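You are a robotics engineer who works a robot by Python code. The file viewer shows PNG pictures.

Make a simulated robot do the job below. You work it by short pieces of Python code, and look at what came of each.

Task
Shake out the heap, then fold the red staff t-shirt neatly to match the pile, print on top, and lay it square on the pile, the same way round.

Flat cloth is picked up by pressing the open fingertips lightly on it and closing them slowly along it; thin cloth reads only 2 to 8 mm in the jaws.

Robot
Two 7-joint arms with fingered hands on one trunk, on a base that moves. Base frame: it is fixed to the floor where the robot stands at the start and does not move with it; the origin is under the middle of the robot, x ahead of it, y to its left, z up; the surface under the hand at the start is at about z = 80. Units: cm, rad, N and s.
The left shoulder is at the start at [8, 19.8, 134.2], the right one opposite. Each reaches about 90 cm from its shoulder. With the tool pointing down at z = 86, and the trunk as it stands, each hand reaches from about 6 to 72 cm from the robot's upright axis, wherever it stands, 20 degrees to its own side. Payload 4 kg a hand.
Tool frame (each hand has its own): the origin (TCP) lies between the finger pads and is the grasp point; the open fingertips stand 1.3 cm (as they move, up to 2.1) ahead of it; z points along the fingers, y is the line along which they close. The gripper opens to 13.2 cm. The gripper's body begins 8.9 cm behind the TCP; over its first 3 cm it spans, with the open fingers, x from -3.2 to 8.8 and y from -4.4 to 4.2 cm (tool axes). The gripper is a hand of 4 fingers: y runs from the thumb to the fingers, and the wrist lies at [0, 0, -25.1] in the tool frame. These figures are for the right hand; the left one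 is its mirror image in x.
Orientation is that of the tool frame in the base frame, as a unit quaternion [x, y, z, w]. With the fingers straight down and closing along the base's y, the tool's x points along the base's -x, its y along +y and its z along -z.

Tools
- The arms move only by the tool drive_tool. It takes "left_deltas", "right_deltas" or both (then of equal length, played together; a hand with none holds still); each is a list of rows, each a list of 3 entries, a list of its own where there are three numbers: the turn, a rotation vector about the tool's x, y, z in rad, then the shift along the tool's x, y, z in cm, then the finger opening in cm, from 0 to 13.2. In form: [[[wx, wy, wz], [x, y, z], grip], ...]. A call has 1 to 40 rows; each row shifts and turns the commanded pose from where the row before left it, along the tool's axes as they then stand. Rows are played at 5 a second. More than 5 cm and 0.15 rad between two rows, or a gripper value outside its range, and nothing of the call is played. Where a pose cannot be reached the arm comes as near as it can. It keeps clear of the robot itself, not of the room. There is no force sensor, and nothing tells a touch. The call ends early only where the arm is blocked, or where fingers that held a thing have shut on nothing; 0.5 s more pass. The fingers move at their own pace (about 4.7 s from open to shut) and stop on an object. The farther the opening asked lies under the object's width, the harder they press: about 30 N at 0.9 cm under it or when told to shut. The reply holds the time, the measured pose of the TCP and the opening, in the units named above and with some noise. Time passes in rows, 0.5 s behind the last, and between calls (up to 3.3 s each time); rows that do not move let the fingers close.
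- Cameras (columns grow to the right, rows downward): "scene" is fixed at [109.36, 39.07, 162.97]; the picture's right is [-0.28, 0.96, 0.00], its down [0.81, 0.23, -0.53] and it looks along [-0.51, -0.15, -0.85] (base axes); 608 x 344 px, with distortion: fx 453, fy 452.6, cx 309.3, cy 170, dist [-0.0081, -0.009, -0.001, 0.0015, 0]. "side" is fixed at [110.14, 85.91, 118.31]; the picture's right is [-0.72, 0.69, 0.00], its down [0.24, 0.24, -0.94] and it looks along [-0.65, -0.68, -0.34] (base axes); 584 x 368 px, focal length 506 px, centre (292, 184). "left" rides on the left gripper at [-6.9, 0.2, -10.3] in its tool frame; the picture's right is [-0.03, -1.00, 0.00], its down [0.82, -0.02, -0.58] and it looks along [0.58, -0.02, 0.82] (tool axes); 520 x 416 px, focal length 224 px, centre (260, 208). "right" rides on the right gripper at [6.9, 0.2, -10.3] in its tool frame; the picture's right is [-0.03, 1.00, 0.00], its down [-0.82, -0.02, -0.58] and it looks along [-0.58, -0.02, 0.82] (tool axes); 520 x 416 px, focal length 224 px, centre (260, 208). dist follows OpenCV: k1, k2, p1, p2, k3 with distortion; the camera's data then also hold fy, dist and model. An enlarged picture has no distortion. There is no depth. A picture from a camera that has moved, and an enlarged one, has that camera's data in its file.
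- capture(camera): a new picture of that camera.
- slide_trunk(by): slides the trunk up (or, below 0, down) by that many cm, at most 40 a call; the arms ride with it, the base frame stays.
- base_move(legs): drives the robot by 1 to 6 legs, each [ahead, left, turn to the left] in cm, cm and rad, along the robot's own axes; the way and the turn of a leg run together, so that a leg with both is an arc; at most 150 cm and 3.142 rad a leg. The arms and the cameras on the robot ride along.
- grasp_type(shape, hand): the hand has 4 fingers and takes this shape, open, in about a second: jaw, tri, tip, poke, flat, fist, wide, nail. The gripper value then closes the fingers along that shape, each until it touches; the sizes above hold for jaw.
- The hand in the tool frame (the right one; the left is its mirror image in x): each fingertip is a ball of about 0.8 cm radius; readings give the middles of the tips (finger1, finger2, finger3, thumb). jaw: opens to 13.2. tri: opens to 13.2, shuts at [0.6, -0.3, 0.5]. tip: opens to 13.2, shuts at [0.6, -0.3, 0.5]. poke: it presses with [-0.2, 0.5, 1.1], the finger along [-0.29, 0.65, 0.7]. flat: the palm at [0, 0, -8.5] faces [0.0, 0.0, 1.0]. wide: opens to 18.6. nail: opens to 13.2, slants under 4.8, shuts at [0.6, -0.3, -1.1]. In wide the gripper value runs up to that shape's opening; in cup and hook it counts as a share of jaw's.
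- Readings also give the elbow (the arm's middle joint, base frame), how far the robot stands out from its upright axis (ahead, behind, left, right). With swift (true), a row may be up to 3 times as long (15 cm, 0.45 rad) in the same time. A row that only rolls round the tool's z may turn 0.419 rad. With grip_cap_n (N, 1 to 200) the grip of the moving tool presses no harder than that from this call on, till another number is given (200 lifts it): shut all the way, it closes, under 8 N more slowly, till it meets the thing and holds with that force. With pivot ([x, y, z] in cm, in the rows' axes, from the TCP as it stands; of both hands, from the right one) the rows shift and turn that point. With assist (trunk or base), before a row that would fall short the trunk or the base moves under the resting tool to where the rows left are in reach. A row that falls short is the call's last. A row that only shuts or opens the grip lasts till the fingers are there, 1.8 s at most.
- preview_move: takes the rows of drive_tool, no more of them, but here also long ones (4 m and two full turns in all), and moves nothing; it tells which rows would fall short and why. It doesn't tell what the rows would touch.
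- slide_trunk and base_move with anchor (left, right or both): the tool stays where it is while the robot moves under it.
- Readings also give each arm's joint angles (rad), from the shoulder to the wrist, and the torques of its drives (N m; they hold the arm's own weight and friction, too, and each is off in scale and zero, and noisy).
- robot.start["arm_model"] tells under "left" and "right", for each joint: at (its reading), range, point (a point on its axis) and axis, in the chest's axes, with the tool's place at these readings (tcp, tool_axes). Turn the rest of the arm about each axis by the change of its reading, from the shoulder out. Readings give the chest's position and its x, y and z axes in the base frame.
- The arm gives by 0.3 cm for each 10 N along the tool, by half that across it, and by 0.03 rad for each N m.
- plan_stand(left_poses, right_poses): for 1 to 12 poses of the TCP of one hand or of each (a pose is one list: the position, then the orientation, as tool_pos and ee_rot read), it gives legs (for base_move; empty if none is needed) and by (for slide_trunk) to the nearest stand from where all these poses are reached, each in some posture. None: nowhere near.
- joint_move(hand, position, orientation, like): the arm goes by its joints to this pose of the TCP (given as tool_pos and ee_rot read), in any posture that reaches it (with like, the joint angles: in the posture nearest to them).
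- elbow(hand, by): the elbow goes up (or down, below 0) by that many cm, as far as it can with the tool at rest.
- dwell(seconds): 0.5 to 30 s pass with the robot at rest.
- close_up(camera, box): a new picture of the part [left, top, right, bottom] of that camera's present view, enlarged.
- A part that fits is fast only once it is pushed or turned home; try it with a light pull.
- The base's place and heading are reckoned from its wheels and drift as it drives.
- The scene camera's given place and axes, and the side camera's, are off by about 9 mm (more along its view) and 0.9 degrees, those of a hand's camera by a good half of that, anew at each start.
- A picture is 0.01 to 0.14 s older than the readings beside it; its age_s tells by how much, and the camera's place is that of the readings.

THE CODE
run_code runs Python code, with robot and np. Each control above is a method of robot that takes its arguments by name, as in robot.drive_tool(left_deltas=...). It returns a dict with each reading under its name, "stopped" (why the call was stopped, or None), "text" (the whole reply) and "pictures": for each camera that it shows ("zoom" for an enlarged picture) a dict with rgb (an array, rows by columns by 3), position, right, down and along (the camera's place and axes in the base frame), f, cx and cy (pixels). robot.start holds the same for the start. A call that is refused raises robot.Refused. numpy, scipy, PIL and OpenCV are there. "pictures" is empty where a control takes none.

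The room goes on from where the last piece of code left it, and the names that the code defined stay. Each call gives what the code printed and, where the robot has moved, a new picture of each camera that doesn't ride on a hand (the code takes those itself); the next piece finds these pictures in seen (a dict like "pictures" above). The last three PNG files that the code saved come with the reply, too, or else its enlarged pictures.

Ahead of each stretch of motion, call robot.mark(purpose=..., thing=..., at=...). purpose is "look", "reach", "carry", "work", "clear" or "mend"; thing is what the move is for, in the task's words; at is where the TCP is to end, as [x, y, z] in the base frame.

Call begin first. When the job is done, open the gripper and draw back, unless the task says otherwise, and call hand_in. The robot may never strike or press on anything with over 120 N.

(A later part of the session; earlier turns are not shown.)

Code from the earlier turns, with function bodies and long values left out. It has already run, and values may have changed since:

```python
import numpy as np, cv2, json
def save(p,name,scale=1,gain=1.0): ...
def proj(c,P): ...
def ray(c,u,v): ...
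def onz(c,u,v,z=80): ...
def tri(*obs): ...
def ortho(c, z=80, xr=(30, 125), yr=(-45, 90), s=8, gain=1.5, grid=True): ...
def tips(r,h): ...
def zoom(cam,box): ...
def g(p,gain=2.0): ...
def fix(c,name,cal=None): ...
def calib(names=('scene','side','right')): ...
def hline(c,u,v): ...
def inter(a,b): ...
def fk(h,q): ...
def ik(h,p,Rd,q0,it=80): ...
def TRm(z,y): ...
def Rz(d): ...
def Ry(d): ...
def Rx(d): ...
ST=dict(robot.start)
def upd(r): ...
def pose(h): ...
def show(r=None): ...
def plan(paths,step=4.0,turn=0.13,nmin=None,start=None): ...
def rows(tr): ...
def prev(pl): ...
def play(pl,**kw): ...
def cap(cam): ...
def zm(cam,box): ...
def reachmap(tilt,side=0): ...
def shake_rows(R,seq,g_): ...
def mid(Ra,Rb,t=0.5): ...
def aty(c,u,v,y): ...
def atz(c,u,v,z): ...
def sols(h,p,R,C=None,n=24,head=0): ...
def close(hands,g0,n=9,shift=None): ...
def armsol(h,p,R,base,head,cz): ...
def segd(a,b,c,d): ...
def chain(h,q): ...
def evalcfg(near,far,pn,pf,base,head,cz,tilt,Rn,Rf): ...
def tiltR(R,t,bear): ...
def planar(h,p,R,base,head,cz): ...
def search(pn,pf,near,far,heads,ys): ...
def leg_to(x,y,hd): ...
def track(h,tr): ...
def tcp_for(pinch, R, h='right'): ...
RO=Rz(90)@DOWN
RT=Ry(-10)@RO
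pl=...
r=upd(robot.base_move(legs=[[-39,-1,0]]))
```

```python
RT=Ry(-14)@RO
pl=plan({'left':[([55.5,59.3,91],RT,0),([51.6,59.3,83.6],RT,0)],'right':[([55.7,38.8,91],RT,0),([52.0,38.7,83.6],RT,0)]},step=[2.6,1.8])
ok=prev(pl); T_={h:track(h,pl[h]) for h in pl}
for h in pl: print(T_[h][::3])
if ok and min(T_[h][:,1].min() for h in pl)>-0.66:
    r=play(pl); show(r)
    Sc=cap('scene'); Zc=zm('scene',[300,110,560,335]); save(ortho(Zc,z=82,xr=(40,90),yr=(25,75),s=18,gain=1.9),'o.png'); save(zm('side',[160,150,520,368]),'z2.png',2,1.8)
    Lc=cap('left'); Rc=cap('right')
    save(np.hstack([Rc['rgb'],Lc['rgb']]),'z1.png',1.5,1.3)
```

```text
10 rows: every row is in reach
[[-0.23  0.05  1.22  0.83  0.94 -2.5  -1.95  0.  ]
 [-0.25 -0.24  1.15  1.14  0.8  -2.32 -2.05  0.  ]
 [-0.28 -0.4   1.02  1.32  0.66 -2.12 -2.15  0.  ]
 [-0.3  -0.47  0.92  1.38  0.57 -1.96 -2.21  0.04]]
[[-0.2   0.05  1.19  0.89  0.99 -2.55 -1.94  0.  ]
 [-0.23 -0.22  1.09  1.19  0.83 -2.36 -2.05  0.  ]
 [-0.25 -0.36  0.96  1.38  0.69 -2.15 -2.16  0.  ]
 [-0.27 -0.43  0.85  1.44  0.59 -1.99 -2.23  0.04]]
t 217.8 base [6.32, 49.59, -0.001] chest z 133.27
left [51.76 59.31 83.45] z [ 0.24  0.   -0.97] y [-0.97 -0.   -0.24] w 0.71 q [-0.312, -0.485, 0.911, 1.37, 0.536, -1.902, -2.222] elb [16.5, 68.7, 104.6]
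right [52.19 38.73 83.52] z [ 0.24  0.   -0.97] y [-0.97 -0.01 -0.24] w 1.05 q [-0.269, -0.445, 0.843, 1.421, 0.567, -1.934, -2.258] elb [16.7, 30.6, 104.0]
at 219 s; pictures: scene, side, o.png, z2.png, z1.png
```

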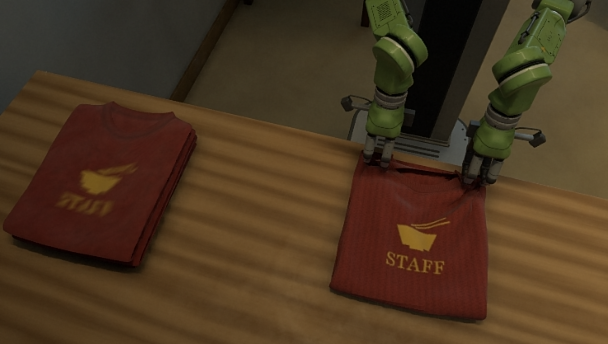

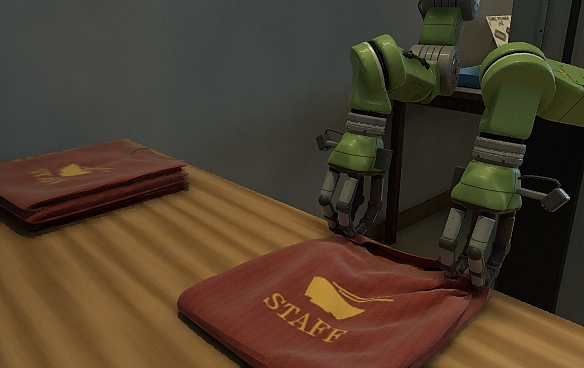

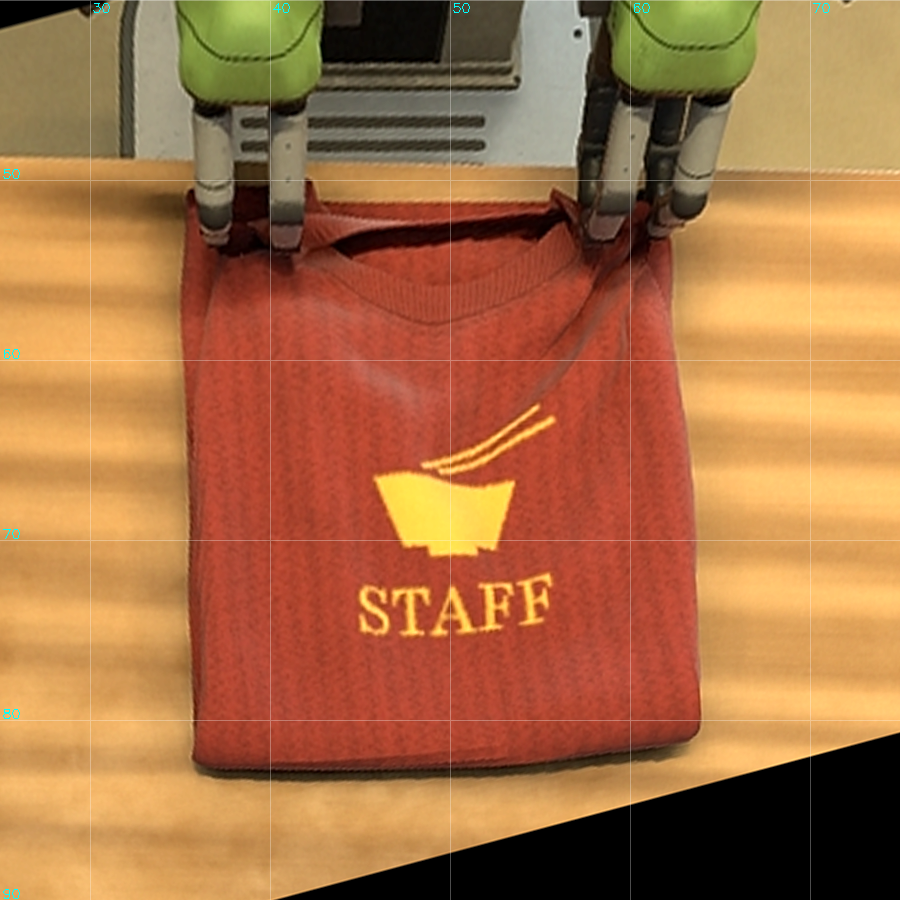

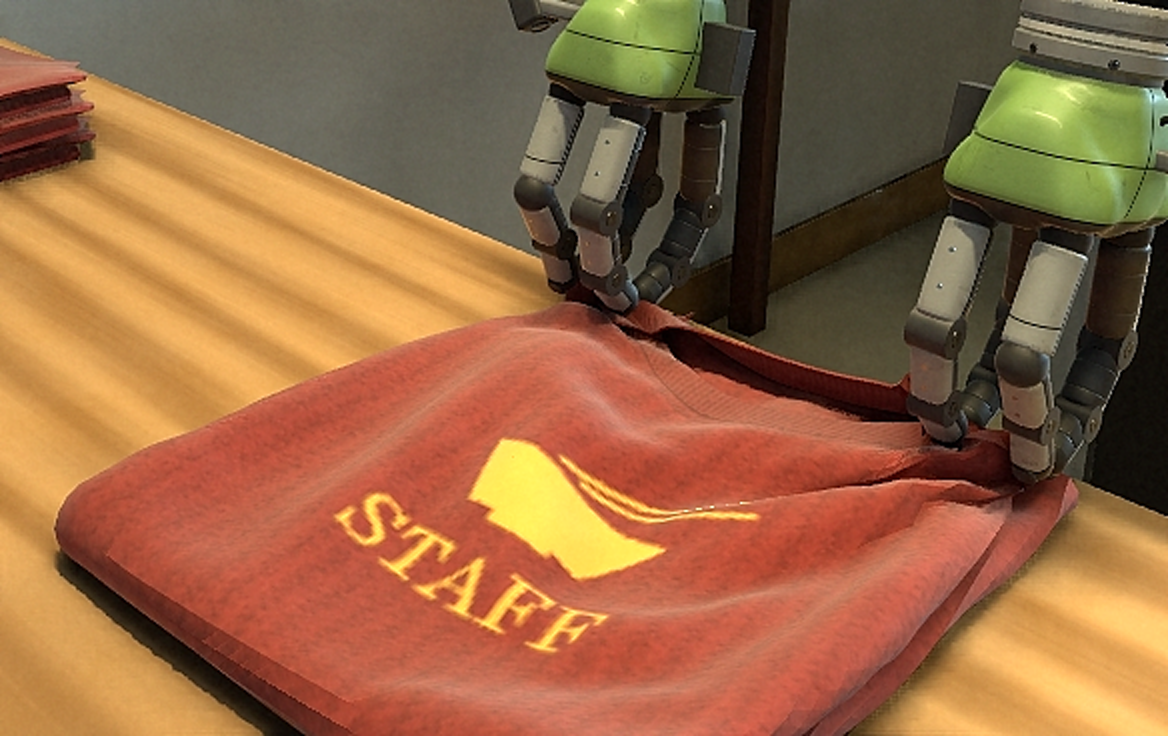

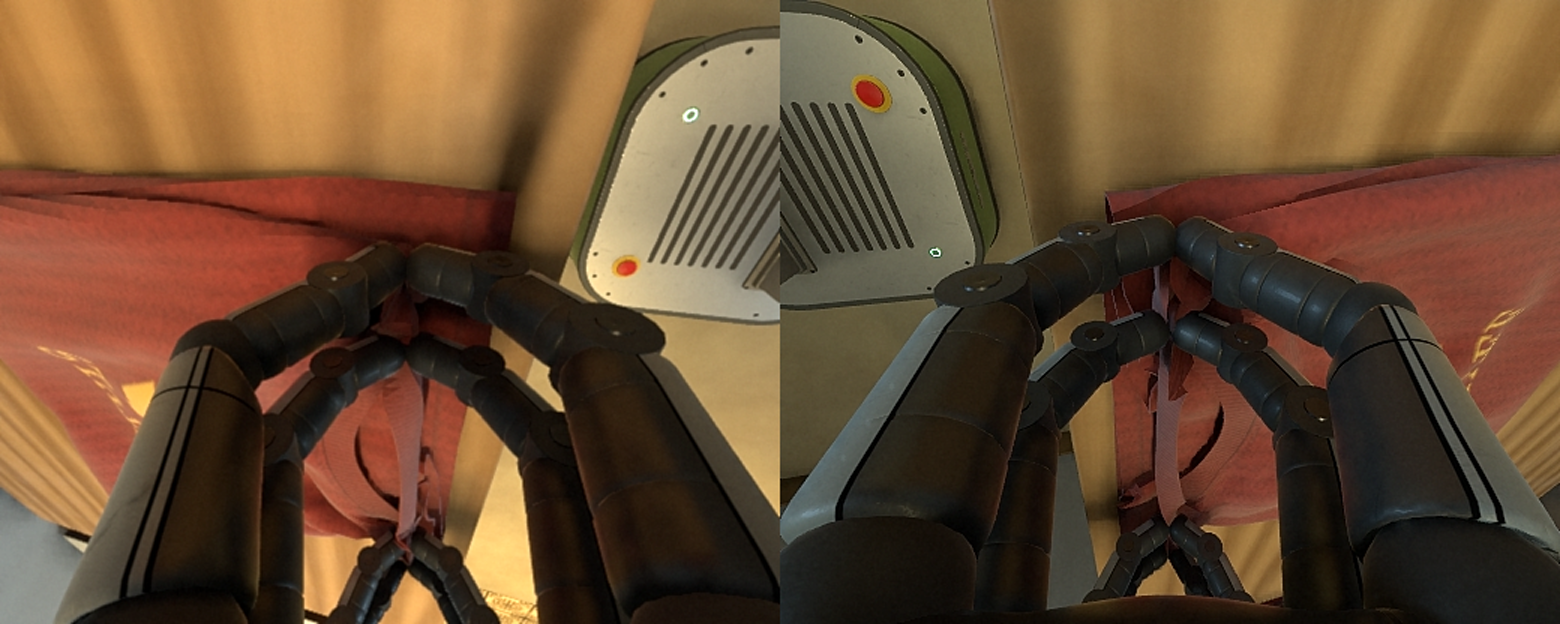

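```python
print('hem R',onz(Rc,516/1.5,192/1.5,81),onz(Rc,470/1.5,400/1.5,80.4),'hem L',onz(Lc,(1106-780)/1.5,192/1.5,81),'table edge',onz(Rc,600/1.5,180/1.5),onz(Lc,(1020-780)/1.5,180/1.5))
pl=plan({'left':[([50.3,59.4,83.2],RT,0)],'right':[([50.5,38.5,83.2],RT,0)]},step=0.8)
r=play(pl)
robot.mark(purpose='clear',thing="t-shirt's shoulders",at=[50.5,38.4,86])
pl=plan({'left':[([49.4,59.4,83.3],RT,2.4),([48.2,59.4,83.9],RT,4),([50.3,59.5,86.5],RT,6)],'right':[([49.6,38.5,83.3],RT,2.4),([48.4,38.5,83.9],RT,4),([50.5,38.4,86.5],RT,6)]},step=1.2,nmin=[5,3,3])
ok=prev(pl); T_={h:track(h,pl[h]) for h in pl}; print([T_[h][:,1].min() for h in pl])
if ok:
    r=play(pl); show(r)
    Sc=cap('scene'); Zc=zm('scene',[300,110,560,335]); save(ortho(Zc,z=82,xr=(40,90),yr=(25,75),s=18,gain=1.9),'o.png'); save(zm('side',[160,150,520,368]),'z2.png',2,1.8)
    Lc=cap('left'); Rc=cap('right')
    save(np.hstack([Rc['rgb'],Lc['rgb']]),'z1.png',1.5,1.3)
```

```text
hem R [48.93 35.08 81.  ] [49.16 46.25 80.4 ] hem L [49.9  62.85 81.  ] table edge [46.21 34.81 80.  ] [46.98 63.1  80.  ]
11 rows: every row is in reach
[np.float64(-0.6100038593338629), np.float64(-0.5770991666357186)]
t 226.4 base [6.33, 49.59, -0.001] chest z 133.26
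left [50.3  59.53 86.56] z [ 0.25  0.   -0.97] y [-0.97  0.   -0.25] w 5.95 q [-0.321, -0.571, 0.998, 1.445, 0.586, -2.005, -2.173] elb [15.4, 69.0, 105.4]
right [50.5  38.37 86.54] z [ 0.25 -0.   -0.97] y [-0.97  0.   -0.25] w 5.95 q [-0.279, -0.539, 0.929, 1.504, 0.606, -2.033, -2.194] elb [15.3, 30.2, 104.7]
at 226 s; pictures: scene, side, o.png, z2.png, z1.png
```

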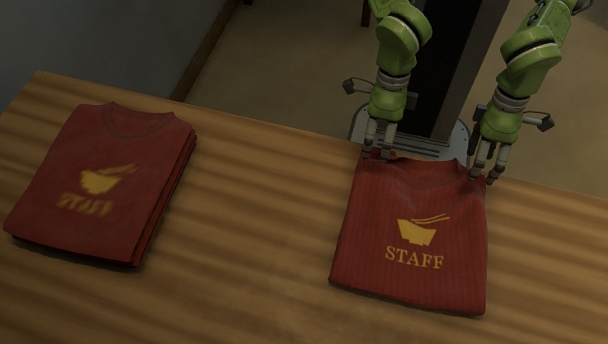

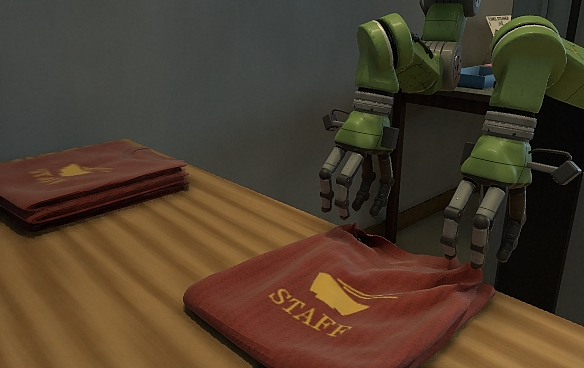

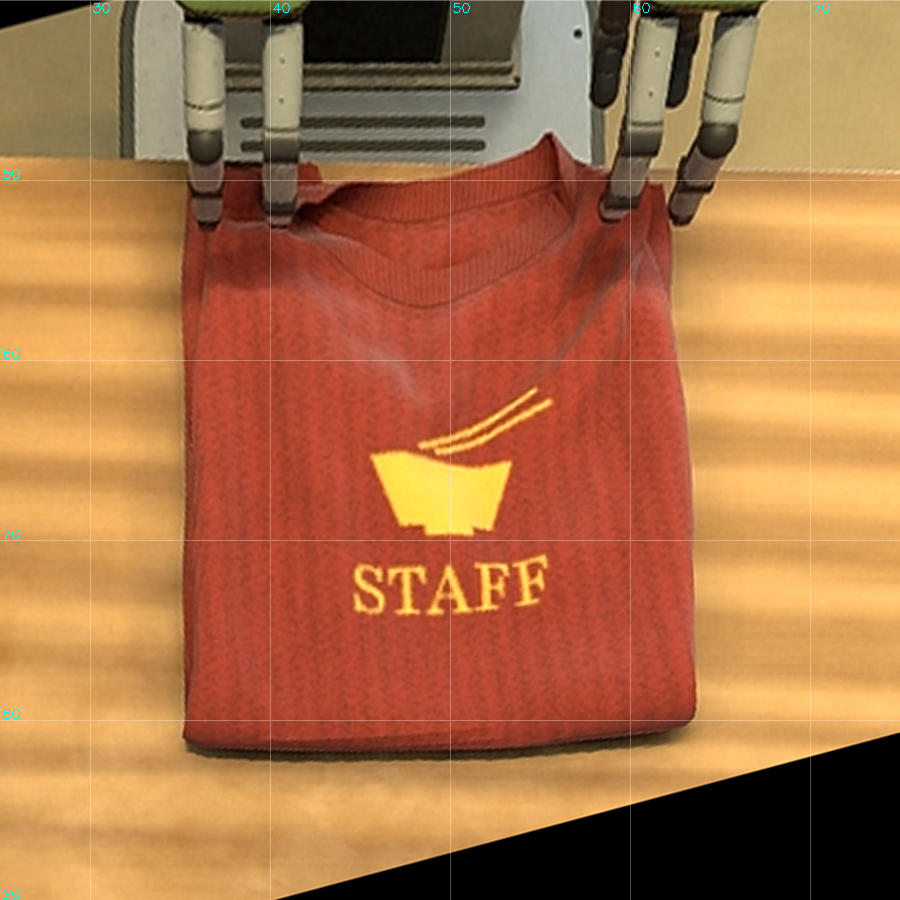

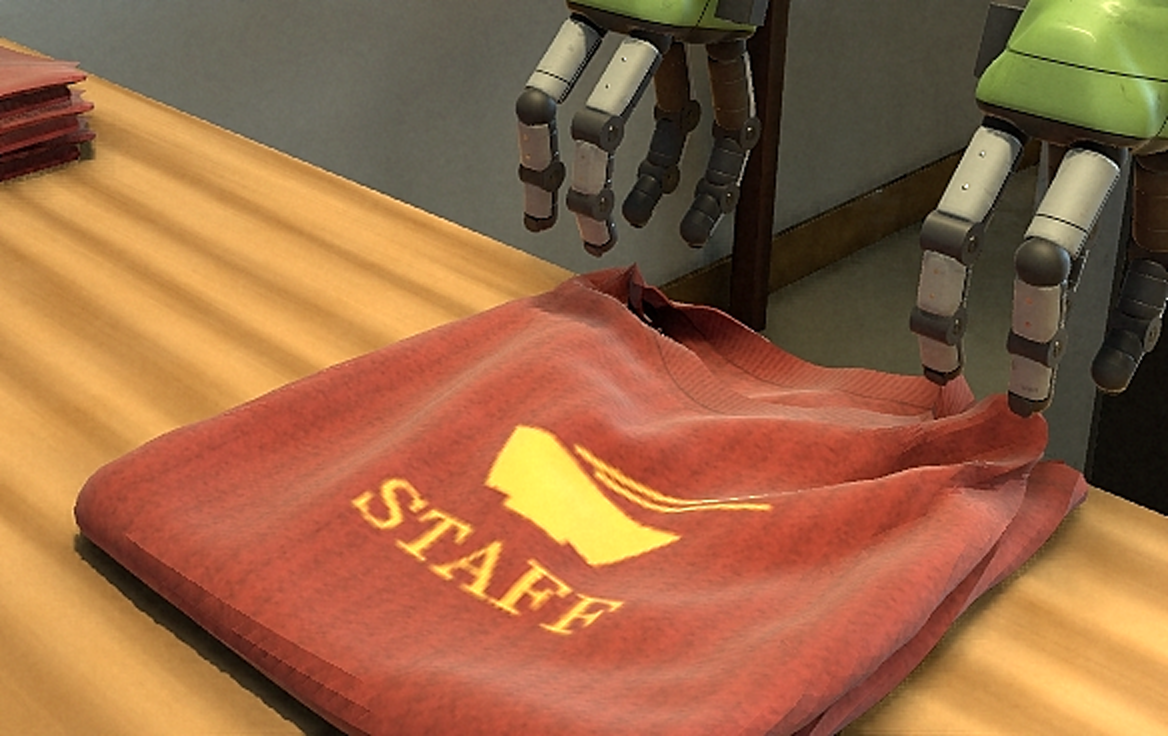

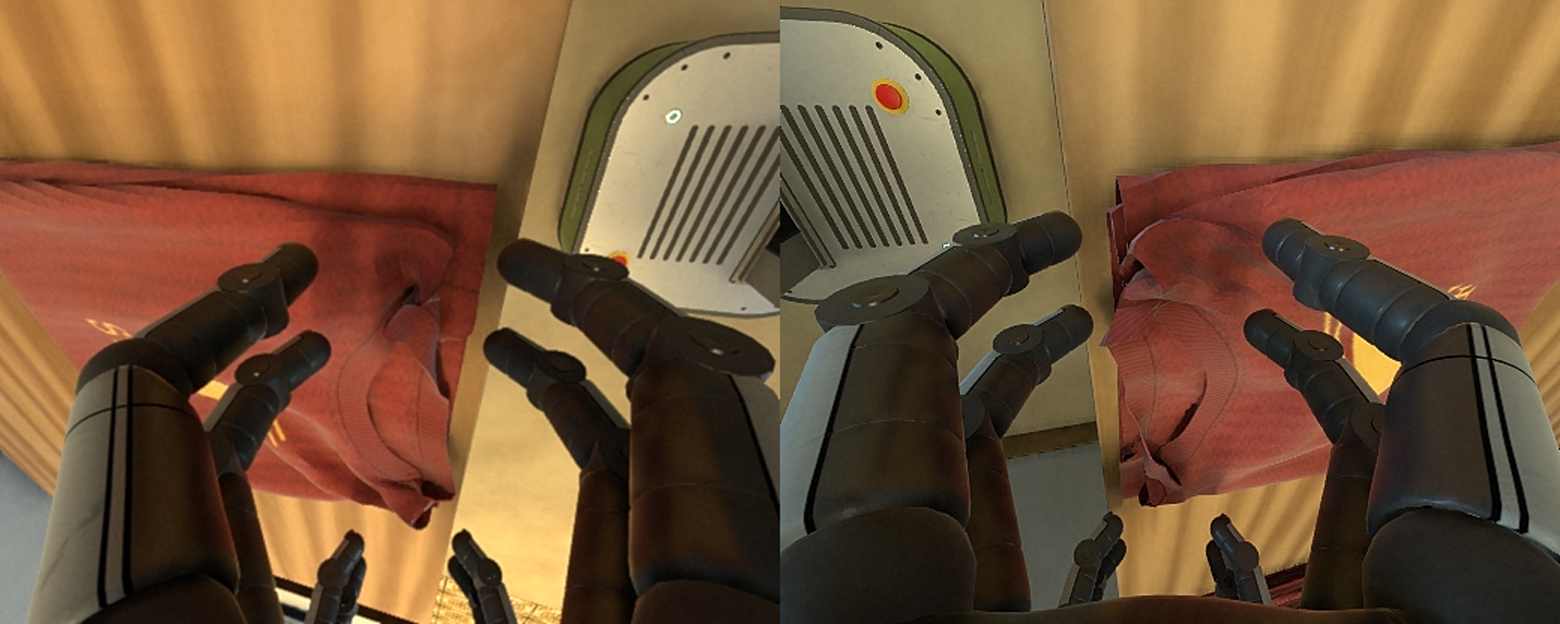

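```python
Zs=zm('side',[160,150,520,368])
def fromortho(c,x,y,z): 
    u,v=proj(c,[x,y,z]); return (c,u,v)
for nm,(px,py),(u,v) in [('bowl TL',(371,452),(522,425)),('bowl TR',(512,461),(680,537)),('stick',(551,402),(770,508)),('bowl BL',(399,524),(486,484)),('F',(547,557),(620,602)),('neckL',(552,132),(962,378)),('foldR',(184,738),(78,520))]:
    print(nm,tri(fromortho(Zc,40+py/18,25+px/18,82),(Zs,u/2,v/2)))
save(np.hstack([g(zm('right',[190,90,370,290]),1.4),g(zm('left',[160,90,340,290]),1.6)]),'z0.png',1.5)
print('hem R',onz(Rc,496/1.5,185/1.5,80.8),onz(Rc,455/1.5,410/1.5,80.4),'hem L',onz(Lc,(1116-780)/1.5,177/1.5,80.6),'edge',onz(Rc,533/1.5,185/1.5),onz(Lc,(1066-780)/1.5,177/1.5))
```

```text
bowl TL (array([65.9 , 45.48, 83.43]), [np.float64(0.021012446969179917), np.float64(0.02101244696916541)])
bowl TR (array([65.51, 53.46, 81.72]), [np.float64(0.05367335666523687), np.float64(0.05367335666525011)])
stick (array([62.69, 55.48, 82.64]), [np.float64(0.0018098570939033), np.float64(0.0018098570938991177)])
bowl BL (array([69.61, 47.05, 82.97]), [np.float64(0.0319331278220164), np.float64(0.03193312782200313)])
F (array([71.27, 55.24, 82.6 ]), [np.float64(0.050699533179695895), np.float64(0.05069953317971101)])
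neckL (array([47.98, 55.45, 82.73]), [np.float64(0.1023546942695588), np.float64(0.10235469426955666)])
foldR (array([80.68, 35.14, 80.83]), [np.float64(0.07845647173876287), np.float64(0.07845647173876827)])
hem R [47.81 35.3  80.8 ] [48.29 50.39 80.4 ] hem L [49.2  62.73 80.6 ] edge [46.23 35.43 80.  ] [47.03 62.67 80.  ]
at 226 s; pictures: z0.png
```

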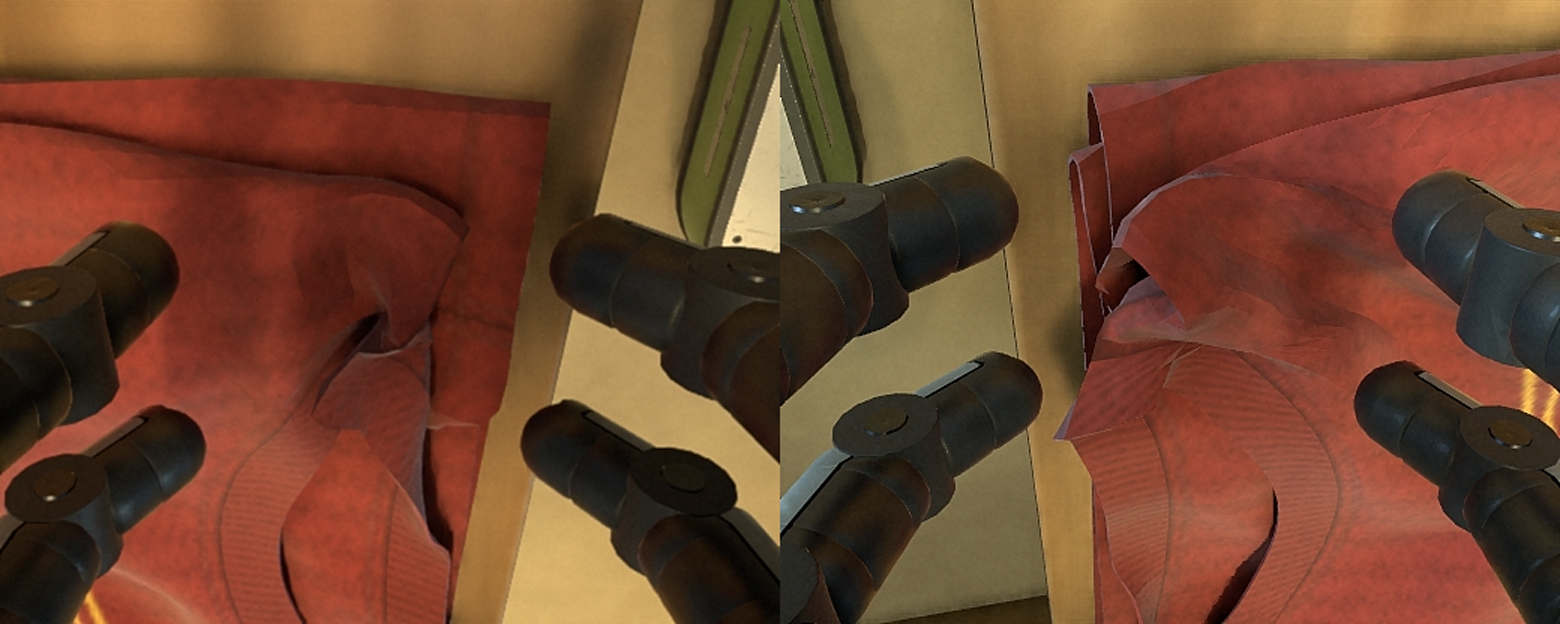

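```python
for bx,cz in((6.3,133),(6.3,143),(-4,133),(-4,143),(-10,133)):
  for t in (35,45):
    q=np.array(ST['left_joint angles']); o=[]
    for p in ([49,59.3,79],[44,59.3,79],[46,59.3,81.5],[52,59.3,92],[66,59.3,108],[72,59.3,119]):
        q,e=ik('left',np.array(p)-[bx+0.3,49.6,cz],Ry(-t)@RO,q); o.append((round(q[1],2),round(e,1)))
    print(bx,cz,t,[(float(a),float(b)) for a,b in o],np.round(q,2))
```

```text
6.3 133 35 [(-0.69, 0.0), (-0.82, 0.0), (-0.8, 0.0), (-0.71, 0.0), (-0.16, 0.0), (0.26, 0.0)] [-0.23  0.26  1.23  0.92  0.7  -2.28 -2.16]
6.3 133 45 [(-0.71, 0.0), (-0.82, 0.0), (-0.82, 0.0), (-0.77, 0.0), (-0.28, 0.0), (0.1, 0.0)] [-0.24  0.1   1.21  1.14  0.53 -2.07 -2.29]
6.3 143 35 [(-0.51, 0.0), (-0.63, 0.0), (-0.64, 0.0), (-0.64, 0.0), (-0.22, 0.0), (0.11, 0.0)] [-0.23  0.11  1.04  1.12  0.56 -2.05 -2.28]
6.3 143 45 [(-0.5, 0.0), (-0.6, 0.0), (-0.63, 0.0), (-0.67, 0.0), (-0.32, 0.0), (-0.03, 0.0)] [-0.24 -0.03  1.    1.3   0.4  -1.82 -2.38]
-4 133 35 [(-0.37, 0.0), (-0.53, 0.0), (-0.5, 0.0), (-0.35, 0.0), (0.27, 0.0), (0.73, 0.0)] [-0.18  0.73  0.82  0.67  0.55 -1.98 -2.34]
-4 133 45 [(-0.42, 0.0), (-0.57, 0.0), (-0.54, 0.0), (-0.44, 0.0), (0.13, 0.0), (0.53, 0.0)] [-0.19  0.53  0.88  0.87  0.44 -1.82 -2.42]
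-4 143 35 [(-0.2, 0.0), (-0.36, 0.0), (-0.35, 0.0), (-0.3, 0.0), (0.2, 0.0), (0.56, 0.0)] [-0.18  0.56  0.73  0.79  0.45 -1.78 -2.43]
-4 143 45 [(-0.22, 0.0), (-0.37, 0.0), (-0.37, 0.0), (-0.36, 0.0), (0.07, 0.0), (0.39, 0.0)] [-0.2   0.39  0.77  0.96  0.34 -1.6  -2.49]
-10 133 35 [(-0.16, 0.0), (-0.34, 0.0), (-0.29, 0.0), (-0.13, 0.0), (0.55, 0.0), (1.08, 0.0)] [-0.16  1.08  0.5   0.46  0.44 -1.73 -2.46]
-10 133 45 [(-0.22, 0.0), (-0.39, 0.0), (-0.36, 0.0), (-0.23, 0.0), (0.38, 0.0), (0.82, 0.0)] [-0.17  0.82  0.65  0.66  0.36 -1.62 -2.51]
at 226 s; pictures: none, as the robot has not moved
```

```python
robot.mark(purpose='reach',thing="folded t-shirt's collar end",at=[48,39,78.4])
r=upd(robot.base_move(legs=[[-13,0,0]])); show(r)
RG=Ry(-42)@RO
def far_at(p,w,R=RG): return np.array(p,float)-0.5*R[:,2]+(w/2+0.8)*R[:,1]
W=10
pl=plan({'left':[(far_at([51.5,59,87.5],W),RG,W),(far_at([53.6,58.9,85],W),RG,W),(far_at([53.6,58.9,81.9],W),RG,W)],
         'right':[(far_at([50.7,38.9,87.5],W),RG,W),(far_at([52.8,39,85],W),RG,W),(far_at([52.8,39,81.9],W),RG,W)]},step=[2.5,1.5,1.0],turn=0.08)
ok=prev(pl); T_={h:track(h,pl[h]) for h in pl}; print([T_[h][:,1].min() for h in pl])
if ok:
    r=play(pl); show(r); print(tips(ST,'right'),tips(ST,'left'))
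    Lc=cap('left'); Rc=cap('right')
    save(np.hstack([Rc['rgb'],Lc['rgb']]),'z1.png',1.5,1.3); save(zm('side',[260,150,560,340]),'z2.png',2,1.8)
```

```text
t 228.3 base [-7.12, 49.6, 0.003] chest z 133.27
left [36.7  59.52 86.62] z [ 0.25 -0.   -0.97] y [-0.97  0.   -0.25] w 5.98 q [-0.321, -0.569, 0.998, 1.443, 0.586, -2.005, -2.173] elb [1.9, 69.1, 105.4]
right [36.86 38.38 86.54] z [ 0.25 -0.   -0.97] y [-0.97  0.   -0.25] w 5.95 q [-0.278, -0.539, 0.929, 1.503, 0.609, -2.032, -2.196] elb [1.8, 30.21, 104.7]
12 rows: every row is in reach
[np.float64(-0.5625026248573246), np.float64(-0.5303925535129036)]
t 231.3 base [-7.09, 49.6, 0.003] chest z 133.27
left [49.03 58.86 78.38] z [ 0.67 -0.   -0.74] y [-0.74 -0.   -0.67] w 9.93 q [-0.325, -0.3, 0.55, 1.285, -0.026, -0.988, -2.438] elb [3.31, 68.6, 101.9]
right [48.25 38.93 78.36] z [ 0.67 -0.   -0.74] y [-0.74  0.   -0.67] w 9.72 q [-0.29, -0.312, 0.496, 1.363, 0.003, -0.993, -2.482] elb [2.2, 30.3, 101.4]
[[44.31 37.18 73.98]
 [44.31 40.7  74.05]
 [52.92 40.76 81.98]
 [52.88 37.04 81.82]] [[45.19 60.64 74.22]
 [45.19 57.07 74.23]
 [53.78 57.05 82.02]
 [53.7  60.71 81.88]]
at 232 s; pictures: scene, side, z1.png, z2.png
```

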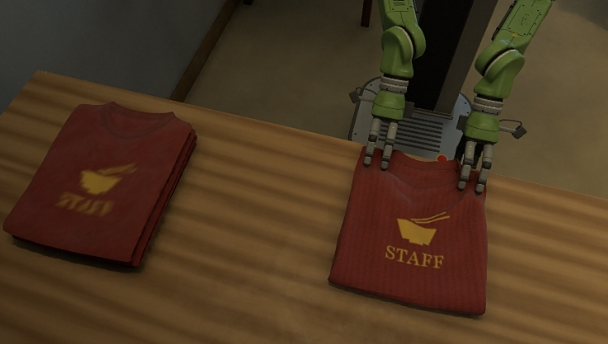

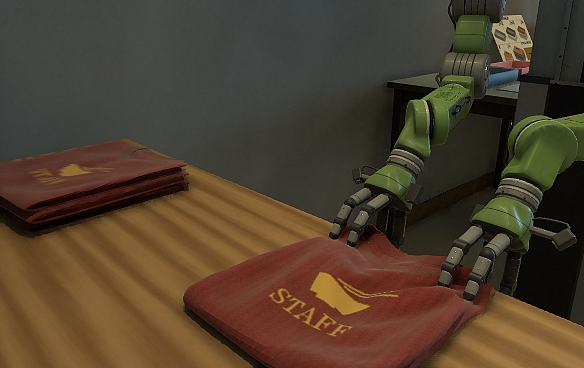

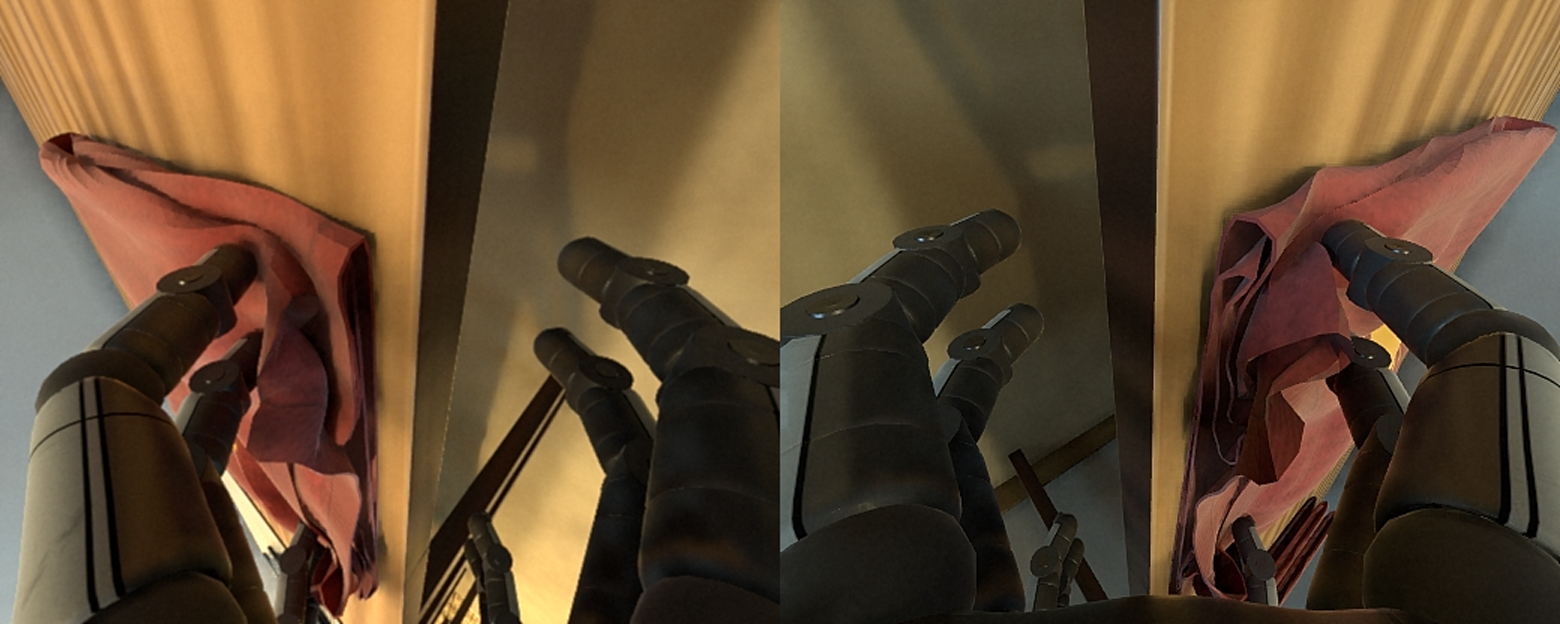

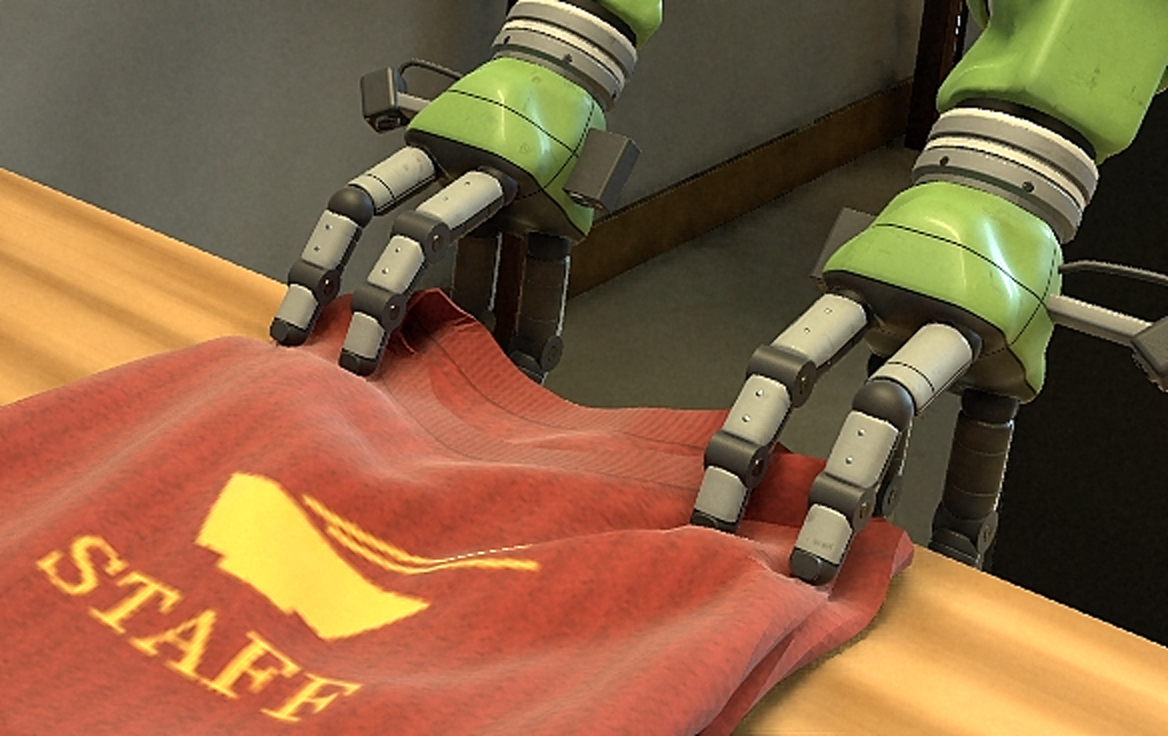

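```python
robot.mark(purpose='work',thing="slide the folded t-shirt's collar end over the table edge",at=[42.5,39,78.3])
pl=plan({'left':[(far_at([47.7,58.9,81.8],W),RG,W)],'right':[(far_at([47.0,39,81.8],W),RG,W)]},step=0.9)
ok=prev(pl); T_={h:track(h,pl[h]) for h in pl}; print([T_[h][:,1].min() for h in pl])
if ok:
    r=play(pl); show(r); print(tips(ST,'right'),tips(ST,'left'))
    Lc=cap('left'); Rc=cap('right')
    save(np.hstack([Rc['rgb'],Lc['rgb']]),'z1.png',1.5,1.3); save(zm('side',[200,150,560,368]),'z2.png',2,1.8)
```

```text
7 rows: every row is in reach
[np.float64(-0.48158475775670306), np.float64(-0.4870998042435156)]
t 233.7 base [-7.1, 49.6, 0.003] chest z 133.26
left [43.07 58.93 78.28] z [ 0.67 -0.   -0.74] y [-0.74 -0.   -0.67] w 10.0 q [-0.391, -0.489, 0.576, 1.436, -0.075, -1.004, -2.346] elb [-1.8, 70.5, 102.0]
right [42.37 39.08 78.33] z [ 0.67  0.   -0.74] y [-0.74 -0.01 -0.67] w 10.03 q [-0.353, -0.496, 0.517, 1.513, -0.042, -1.0, -2.407] elb [-3.0, 28.5, 101.8]
[[38.44 37.29 73.96]
 [38.41 40.81 74.03]
 [47.05 40.86 81.89]
 [47.02 37.23 81.78]] [[39.22 60.72 74.12]
 [39.22 57.15 74.13]
 [47.71 57.17 81.81]
 [47.74 60.78 81.77]]
at 234 s; pictures: scene, side, z1.png, z2.png
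```

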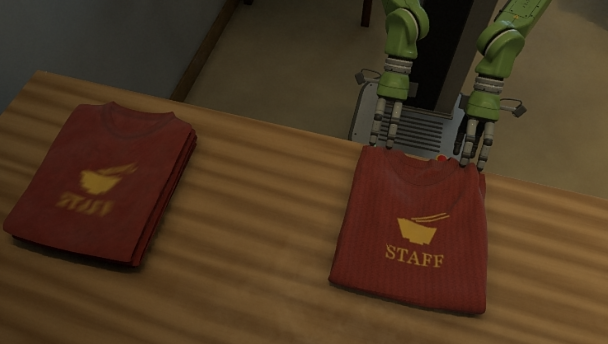

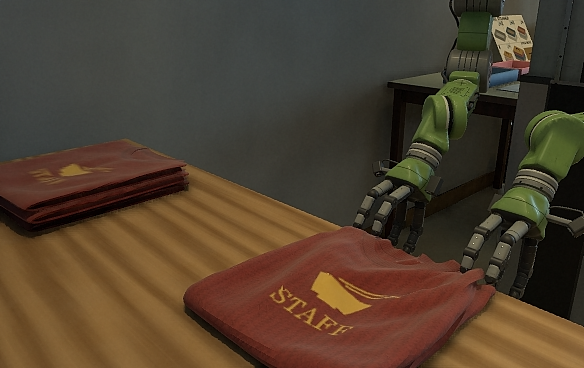

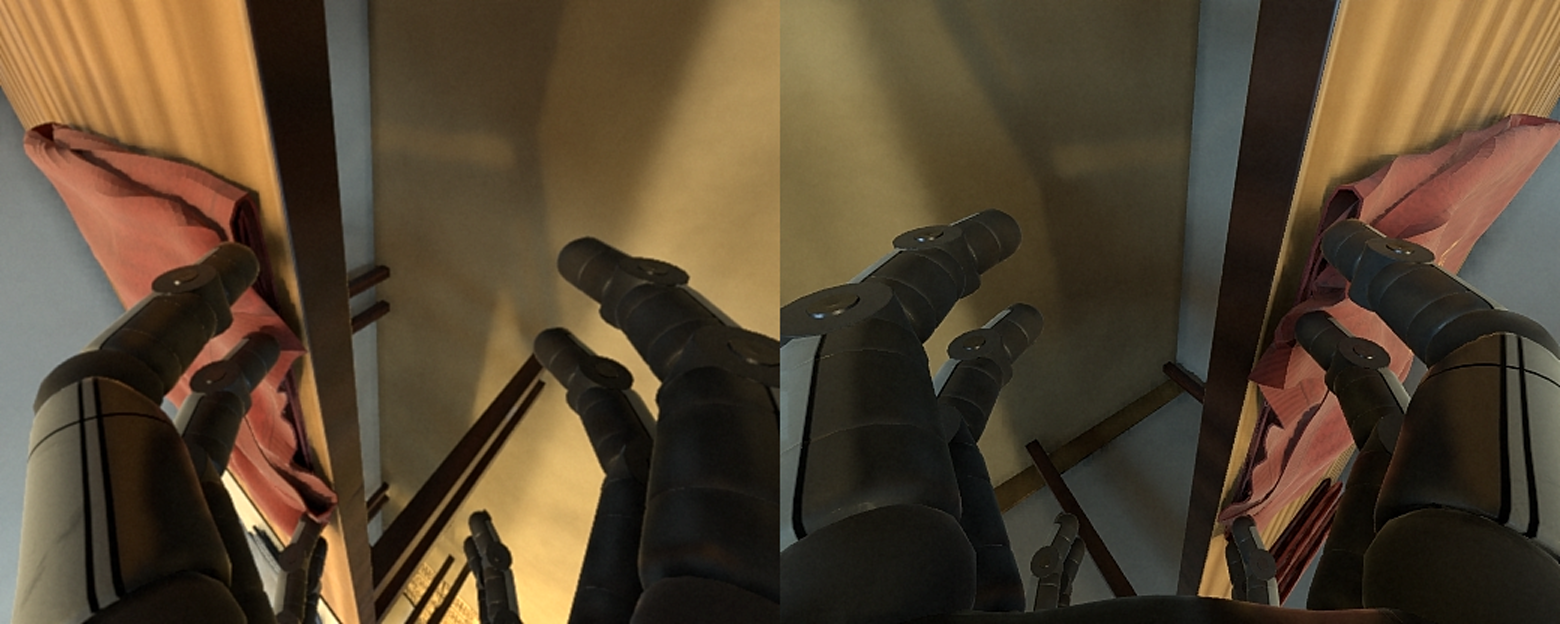

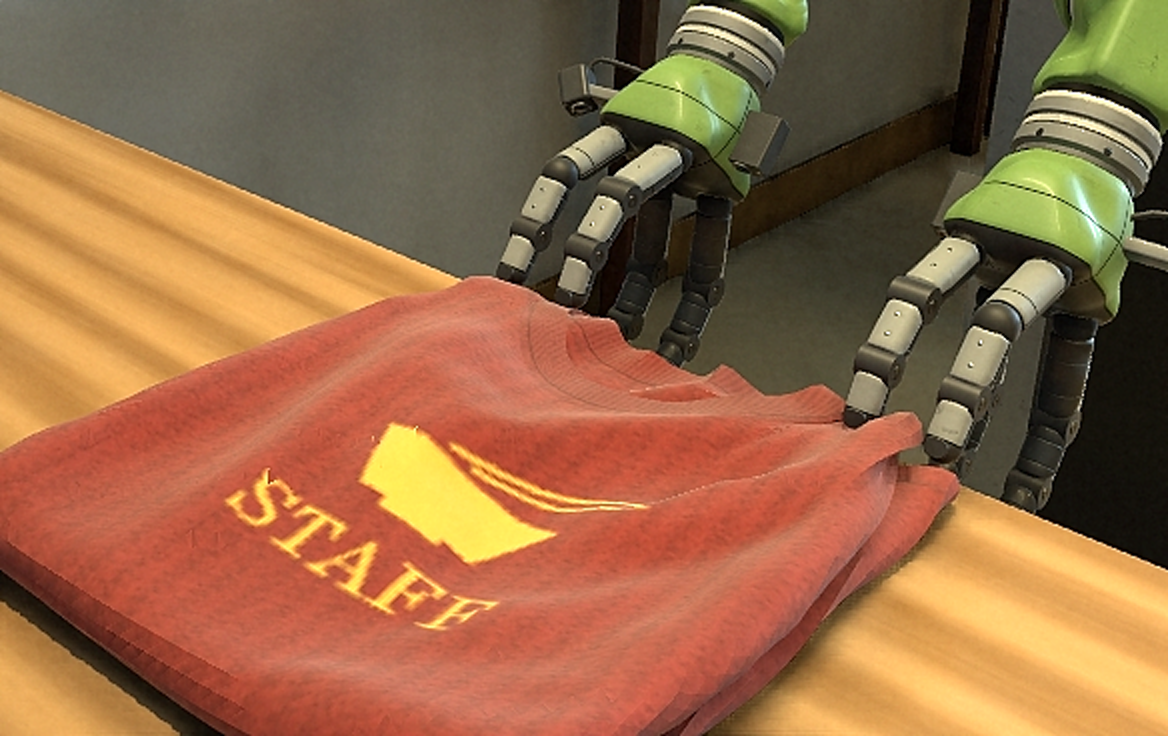

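```python
robot.mark(purpose='mend',thing="slide the folded t-shirt's collar end over the table edge",at=[42.5,39,77.5])
def both(ptsL,ptsR,w=W,R=RG): return {'left':[(far_at(p,w,R),R,w) for p in ptsL],'right':[(far_at(p,w,R),R,w) for p in ptsR]}
pl=plan(both([[47.5,58.9,84.5],[53.6,58.9,85.2],[54,58.9,81.0],[52,58.9,81.0]],[[46.8,39,84.5],[52.8,39,85.2],[53.2,39,81.0],[51.2,39,81.0]]),step=[1.8,2.5,1.2,0.7])
if prev(pl):
    r=play(pl); show(r); print(tips(ST,'right'),tips(ST,'left')); print(ST['left_joint torques'],ST['right_joint torques'])
    Lc=cap('left'); Rc=cap('right')
    save(np.hstack([Rc['rgb'],Lc['rgb']]),'z1.png',1.5,1.3); save(zm('side',[200,150,560,368]),'z2.png',2,1.8)
```

```text
11 rows: every row is in reach
t 236.5 base [-7.09, 49.6, 0.003] chest z 133.27
left [47.6  58.94 77.77] z [ 0.68  0.   -0.74] y [-0.74  0.   -0.68] w 10.2 q [-0.342, -0.342, 0.553, 1.299, -0.063, -0.962, -2.412] elb [2.1, 69.0, 101.8]
right [46.73 38.96 77.82] z [ 0.68 -0.   -0.74] y [-0.74  0.   -0.68] w 10.1 q [-0.305, -0.36, 0.499, 1.381, -0.03, -0.96, -2.461] elb [0.8, 29.9, 101.4]
[[43.2  37.18 73.73]
 [43.16 40.77 73.71]
 [51.46 40.77 81.45]
 [51.48 37.08 81.49]] [[43.79 60.76 73.59]
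 [43.79 57.19 73.57]
 [52.41 57.09 81.54]
 [52.29 60.8  81.39]]
[-0.69, 4.91, 8.68, 3.17, 0.19, -0.17, -0.18] [-0.72, 2.27, 5.59, 3.91, 0.23, -0.64, -0.22]
at 237 s; pictures: scene, side, z1.png, z2.png
```

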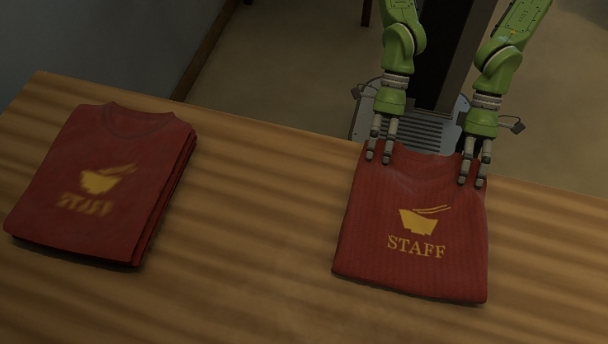

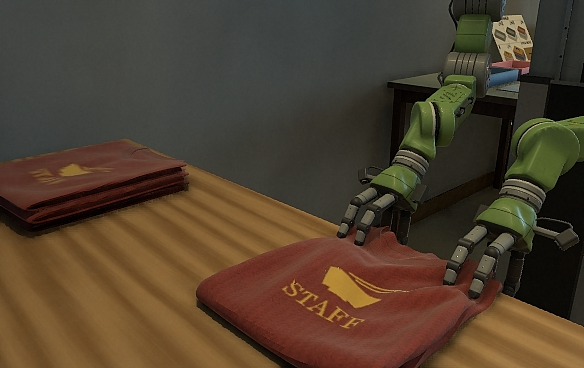

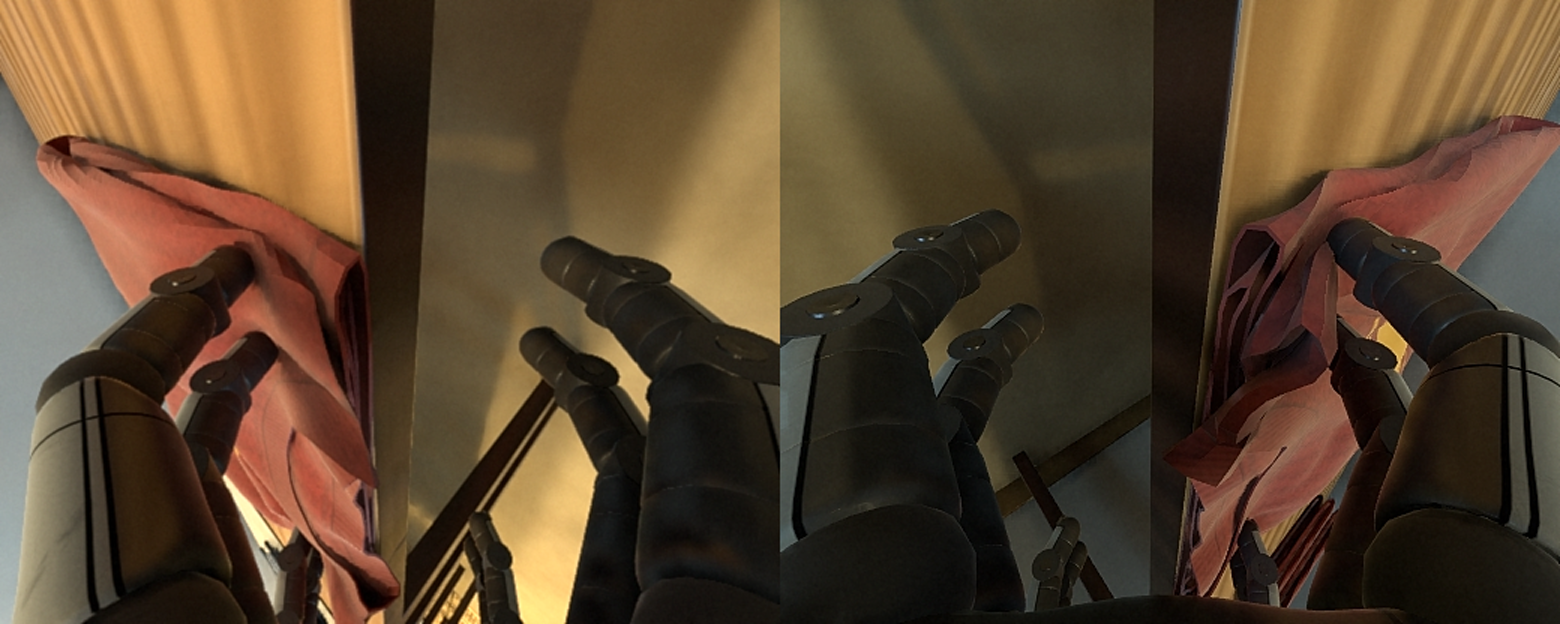

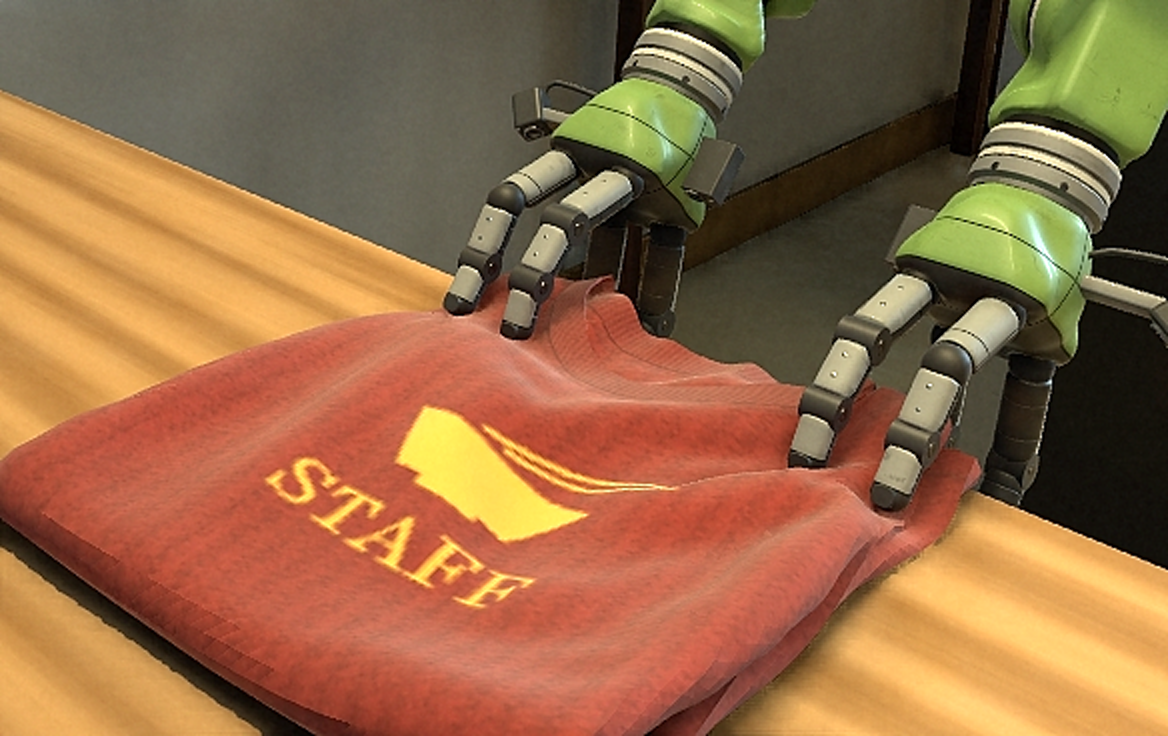

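```python
pL,RLc=pose('left'); pR,RRc=pose('right')
pl=plan({'left':[(pL+[-4.2,0,0.05],RLc,W)],'right':[(pR+[-4.1,0,0.05],RRc,W)]},step=0.8)
if prev(pl):
    r=play(pl); show(r); print(tips(ST,'right'),tips(ST,'left'))
    Lc=cap('left'); Rc=cap('right')
    save(np.hstack([Rc['rgb'],Lc['rgb']]),'z1.png',1.5,1.3); save(zm('side',[200,150,560,368]),'z2.png',2,1.8)
```

```text
6 rows: every row is in reach
t 240.7 base [-7.1, 49.6, 0.003] chest z 133.27
left [43.38 58.9  77.94] z [ 0.68  0.   -0.74] y [-0.74  0.   -0.68] w 9.89 q [-0.393, -0.478, 0.574, 1.41, -0.099, -0.979, -2.34] elb [-1.5, 70.4, 102.0]
right [42.58 39.05 78.07] z [ 0.68 -0.   -0.73] y [-0.73  0.   -0.68] w 8.4 q [-0.356, -0.492, 0.515, 1.492, -0.073, -0.967, -2.388] elb [-2.9, 28.6, 101.8]
[[39.43 37.24 74.44]
 [39.47 40.84 74.53]
 [46.88 40.82 81.44]
 [46.87 37.24 81.44]] [[39.57 60.7  73.76]
 [39.57 57.13 73.74]
 [48.01 57.08 81.41]
 [47.87 60.71 81.35]]
at 242 s; pictures: scene, side, z1.png, z2.png
```

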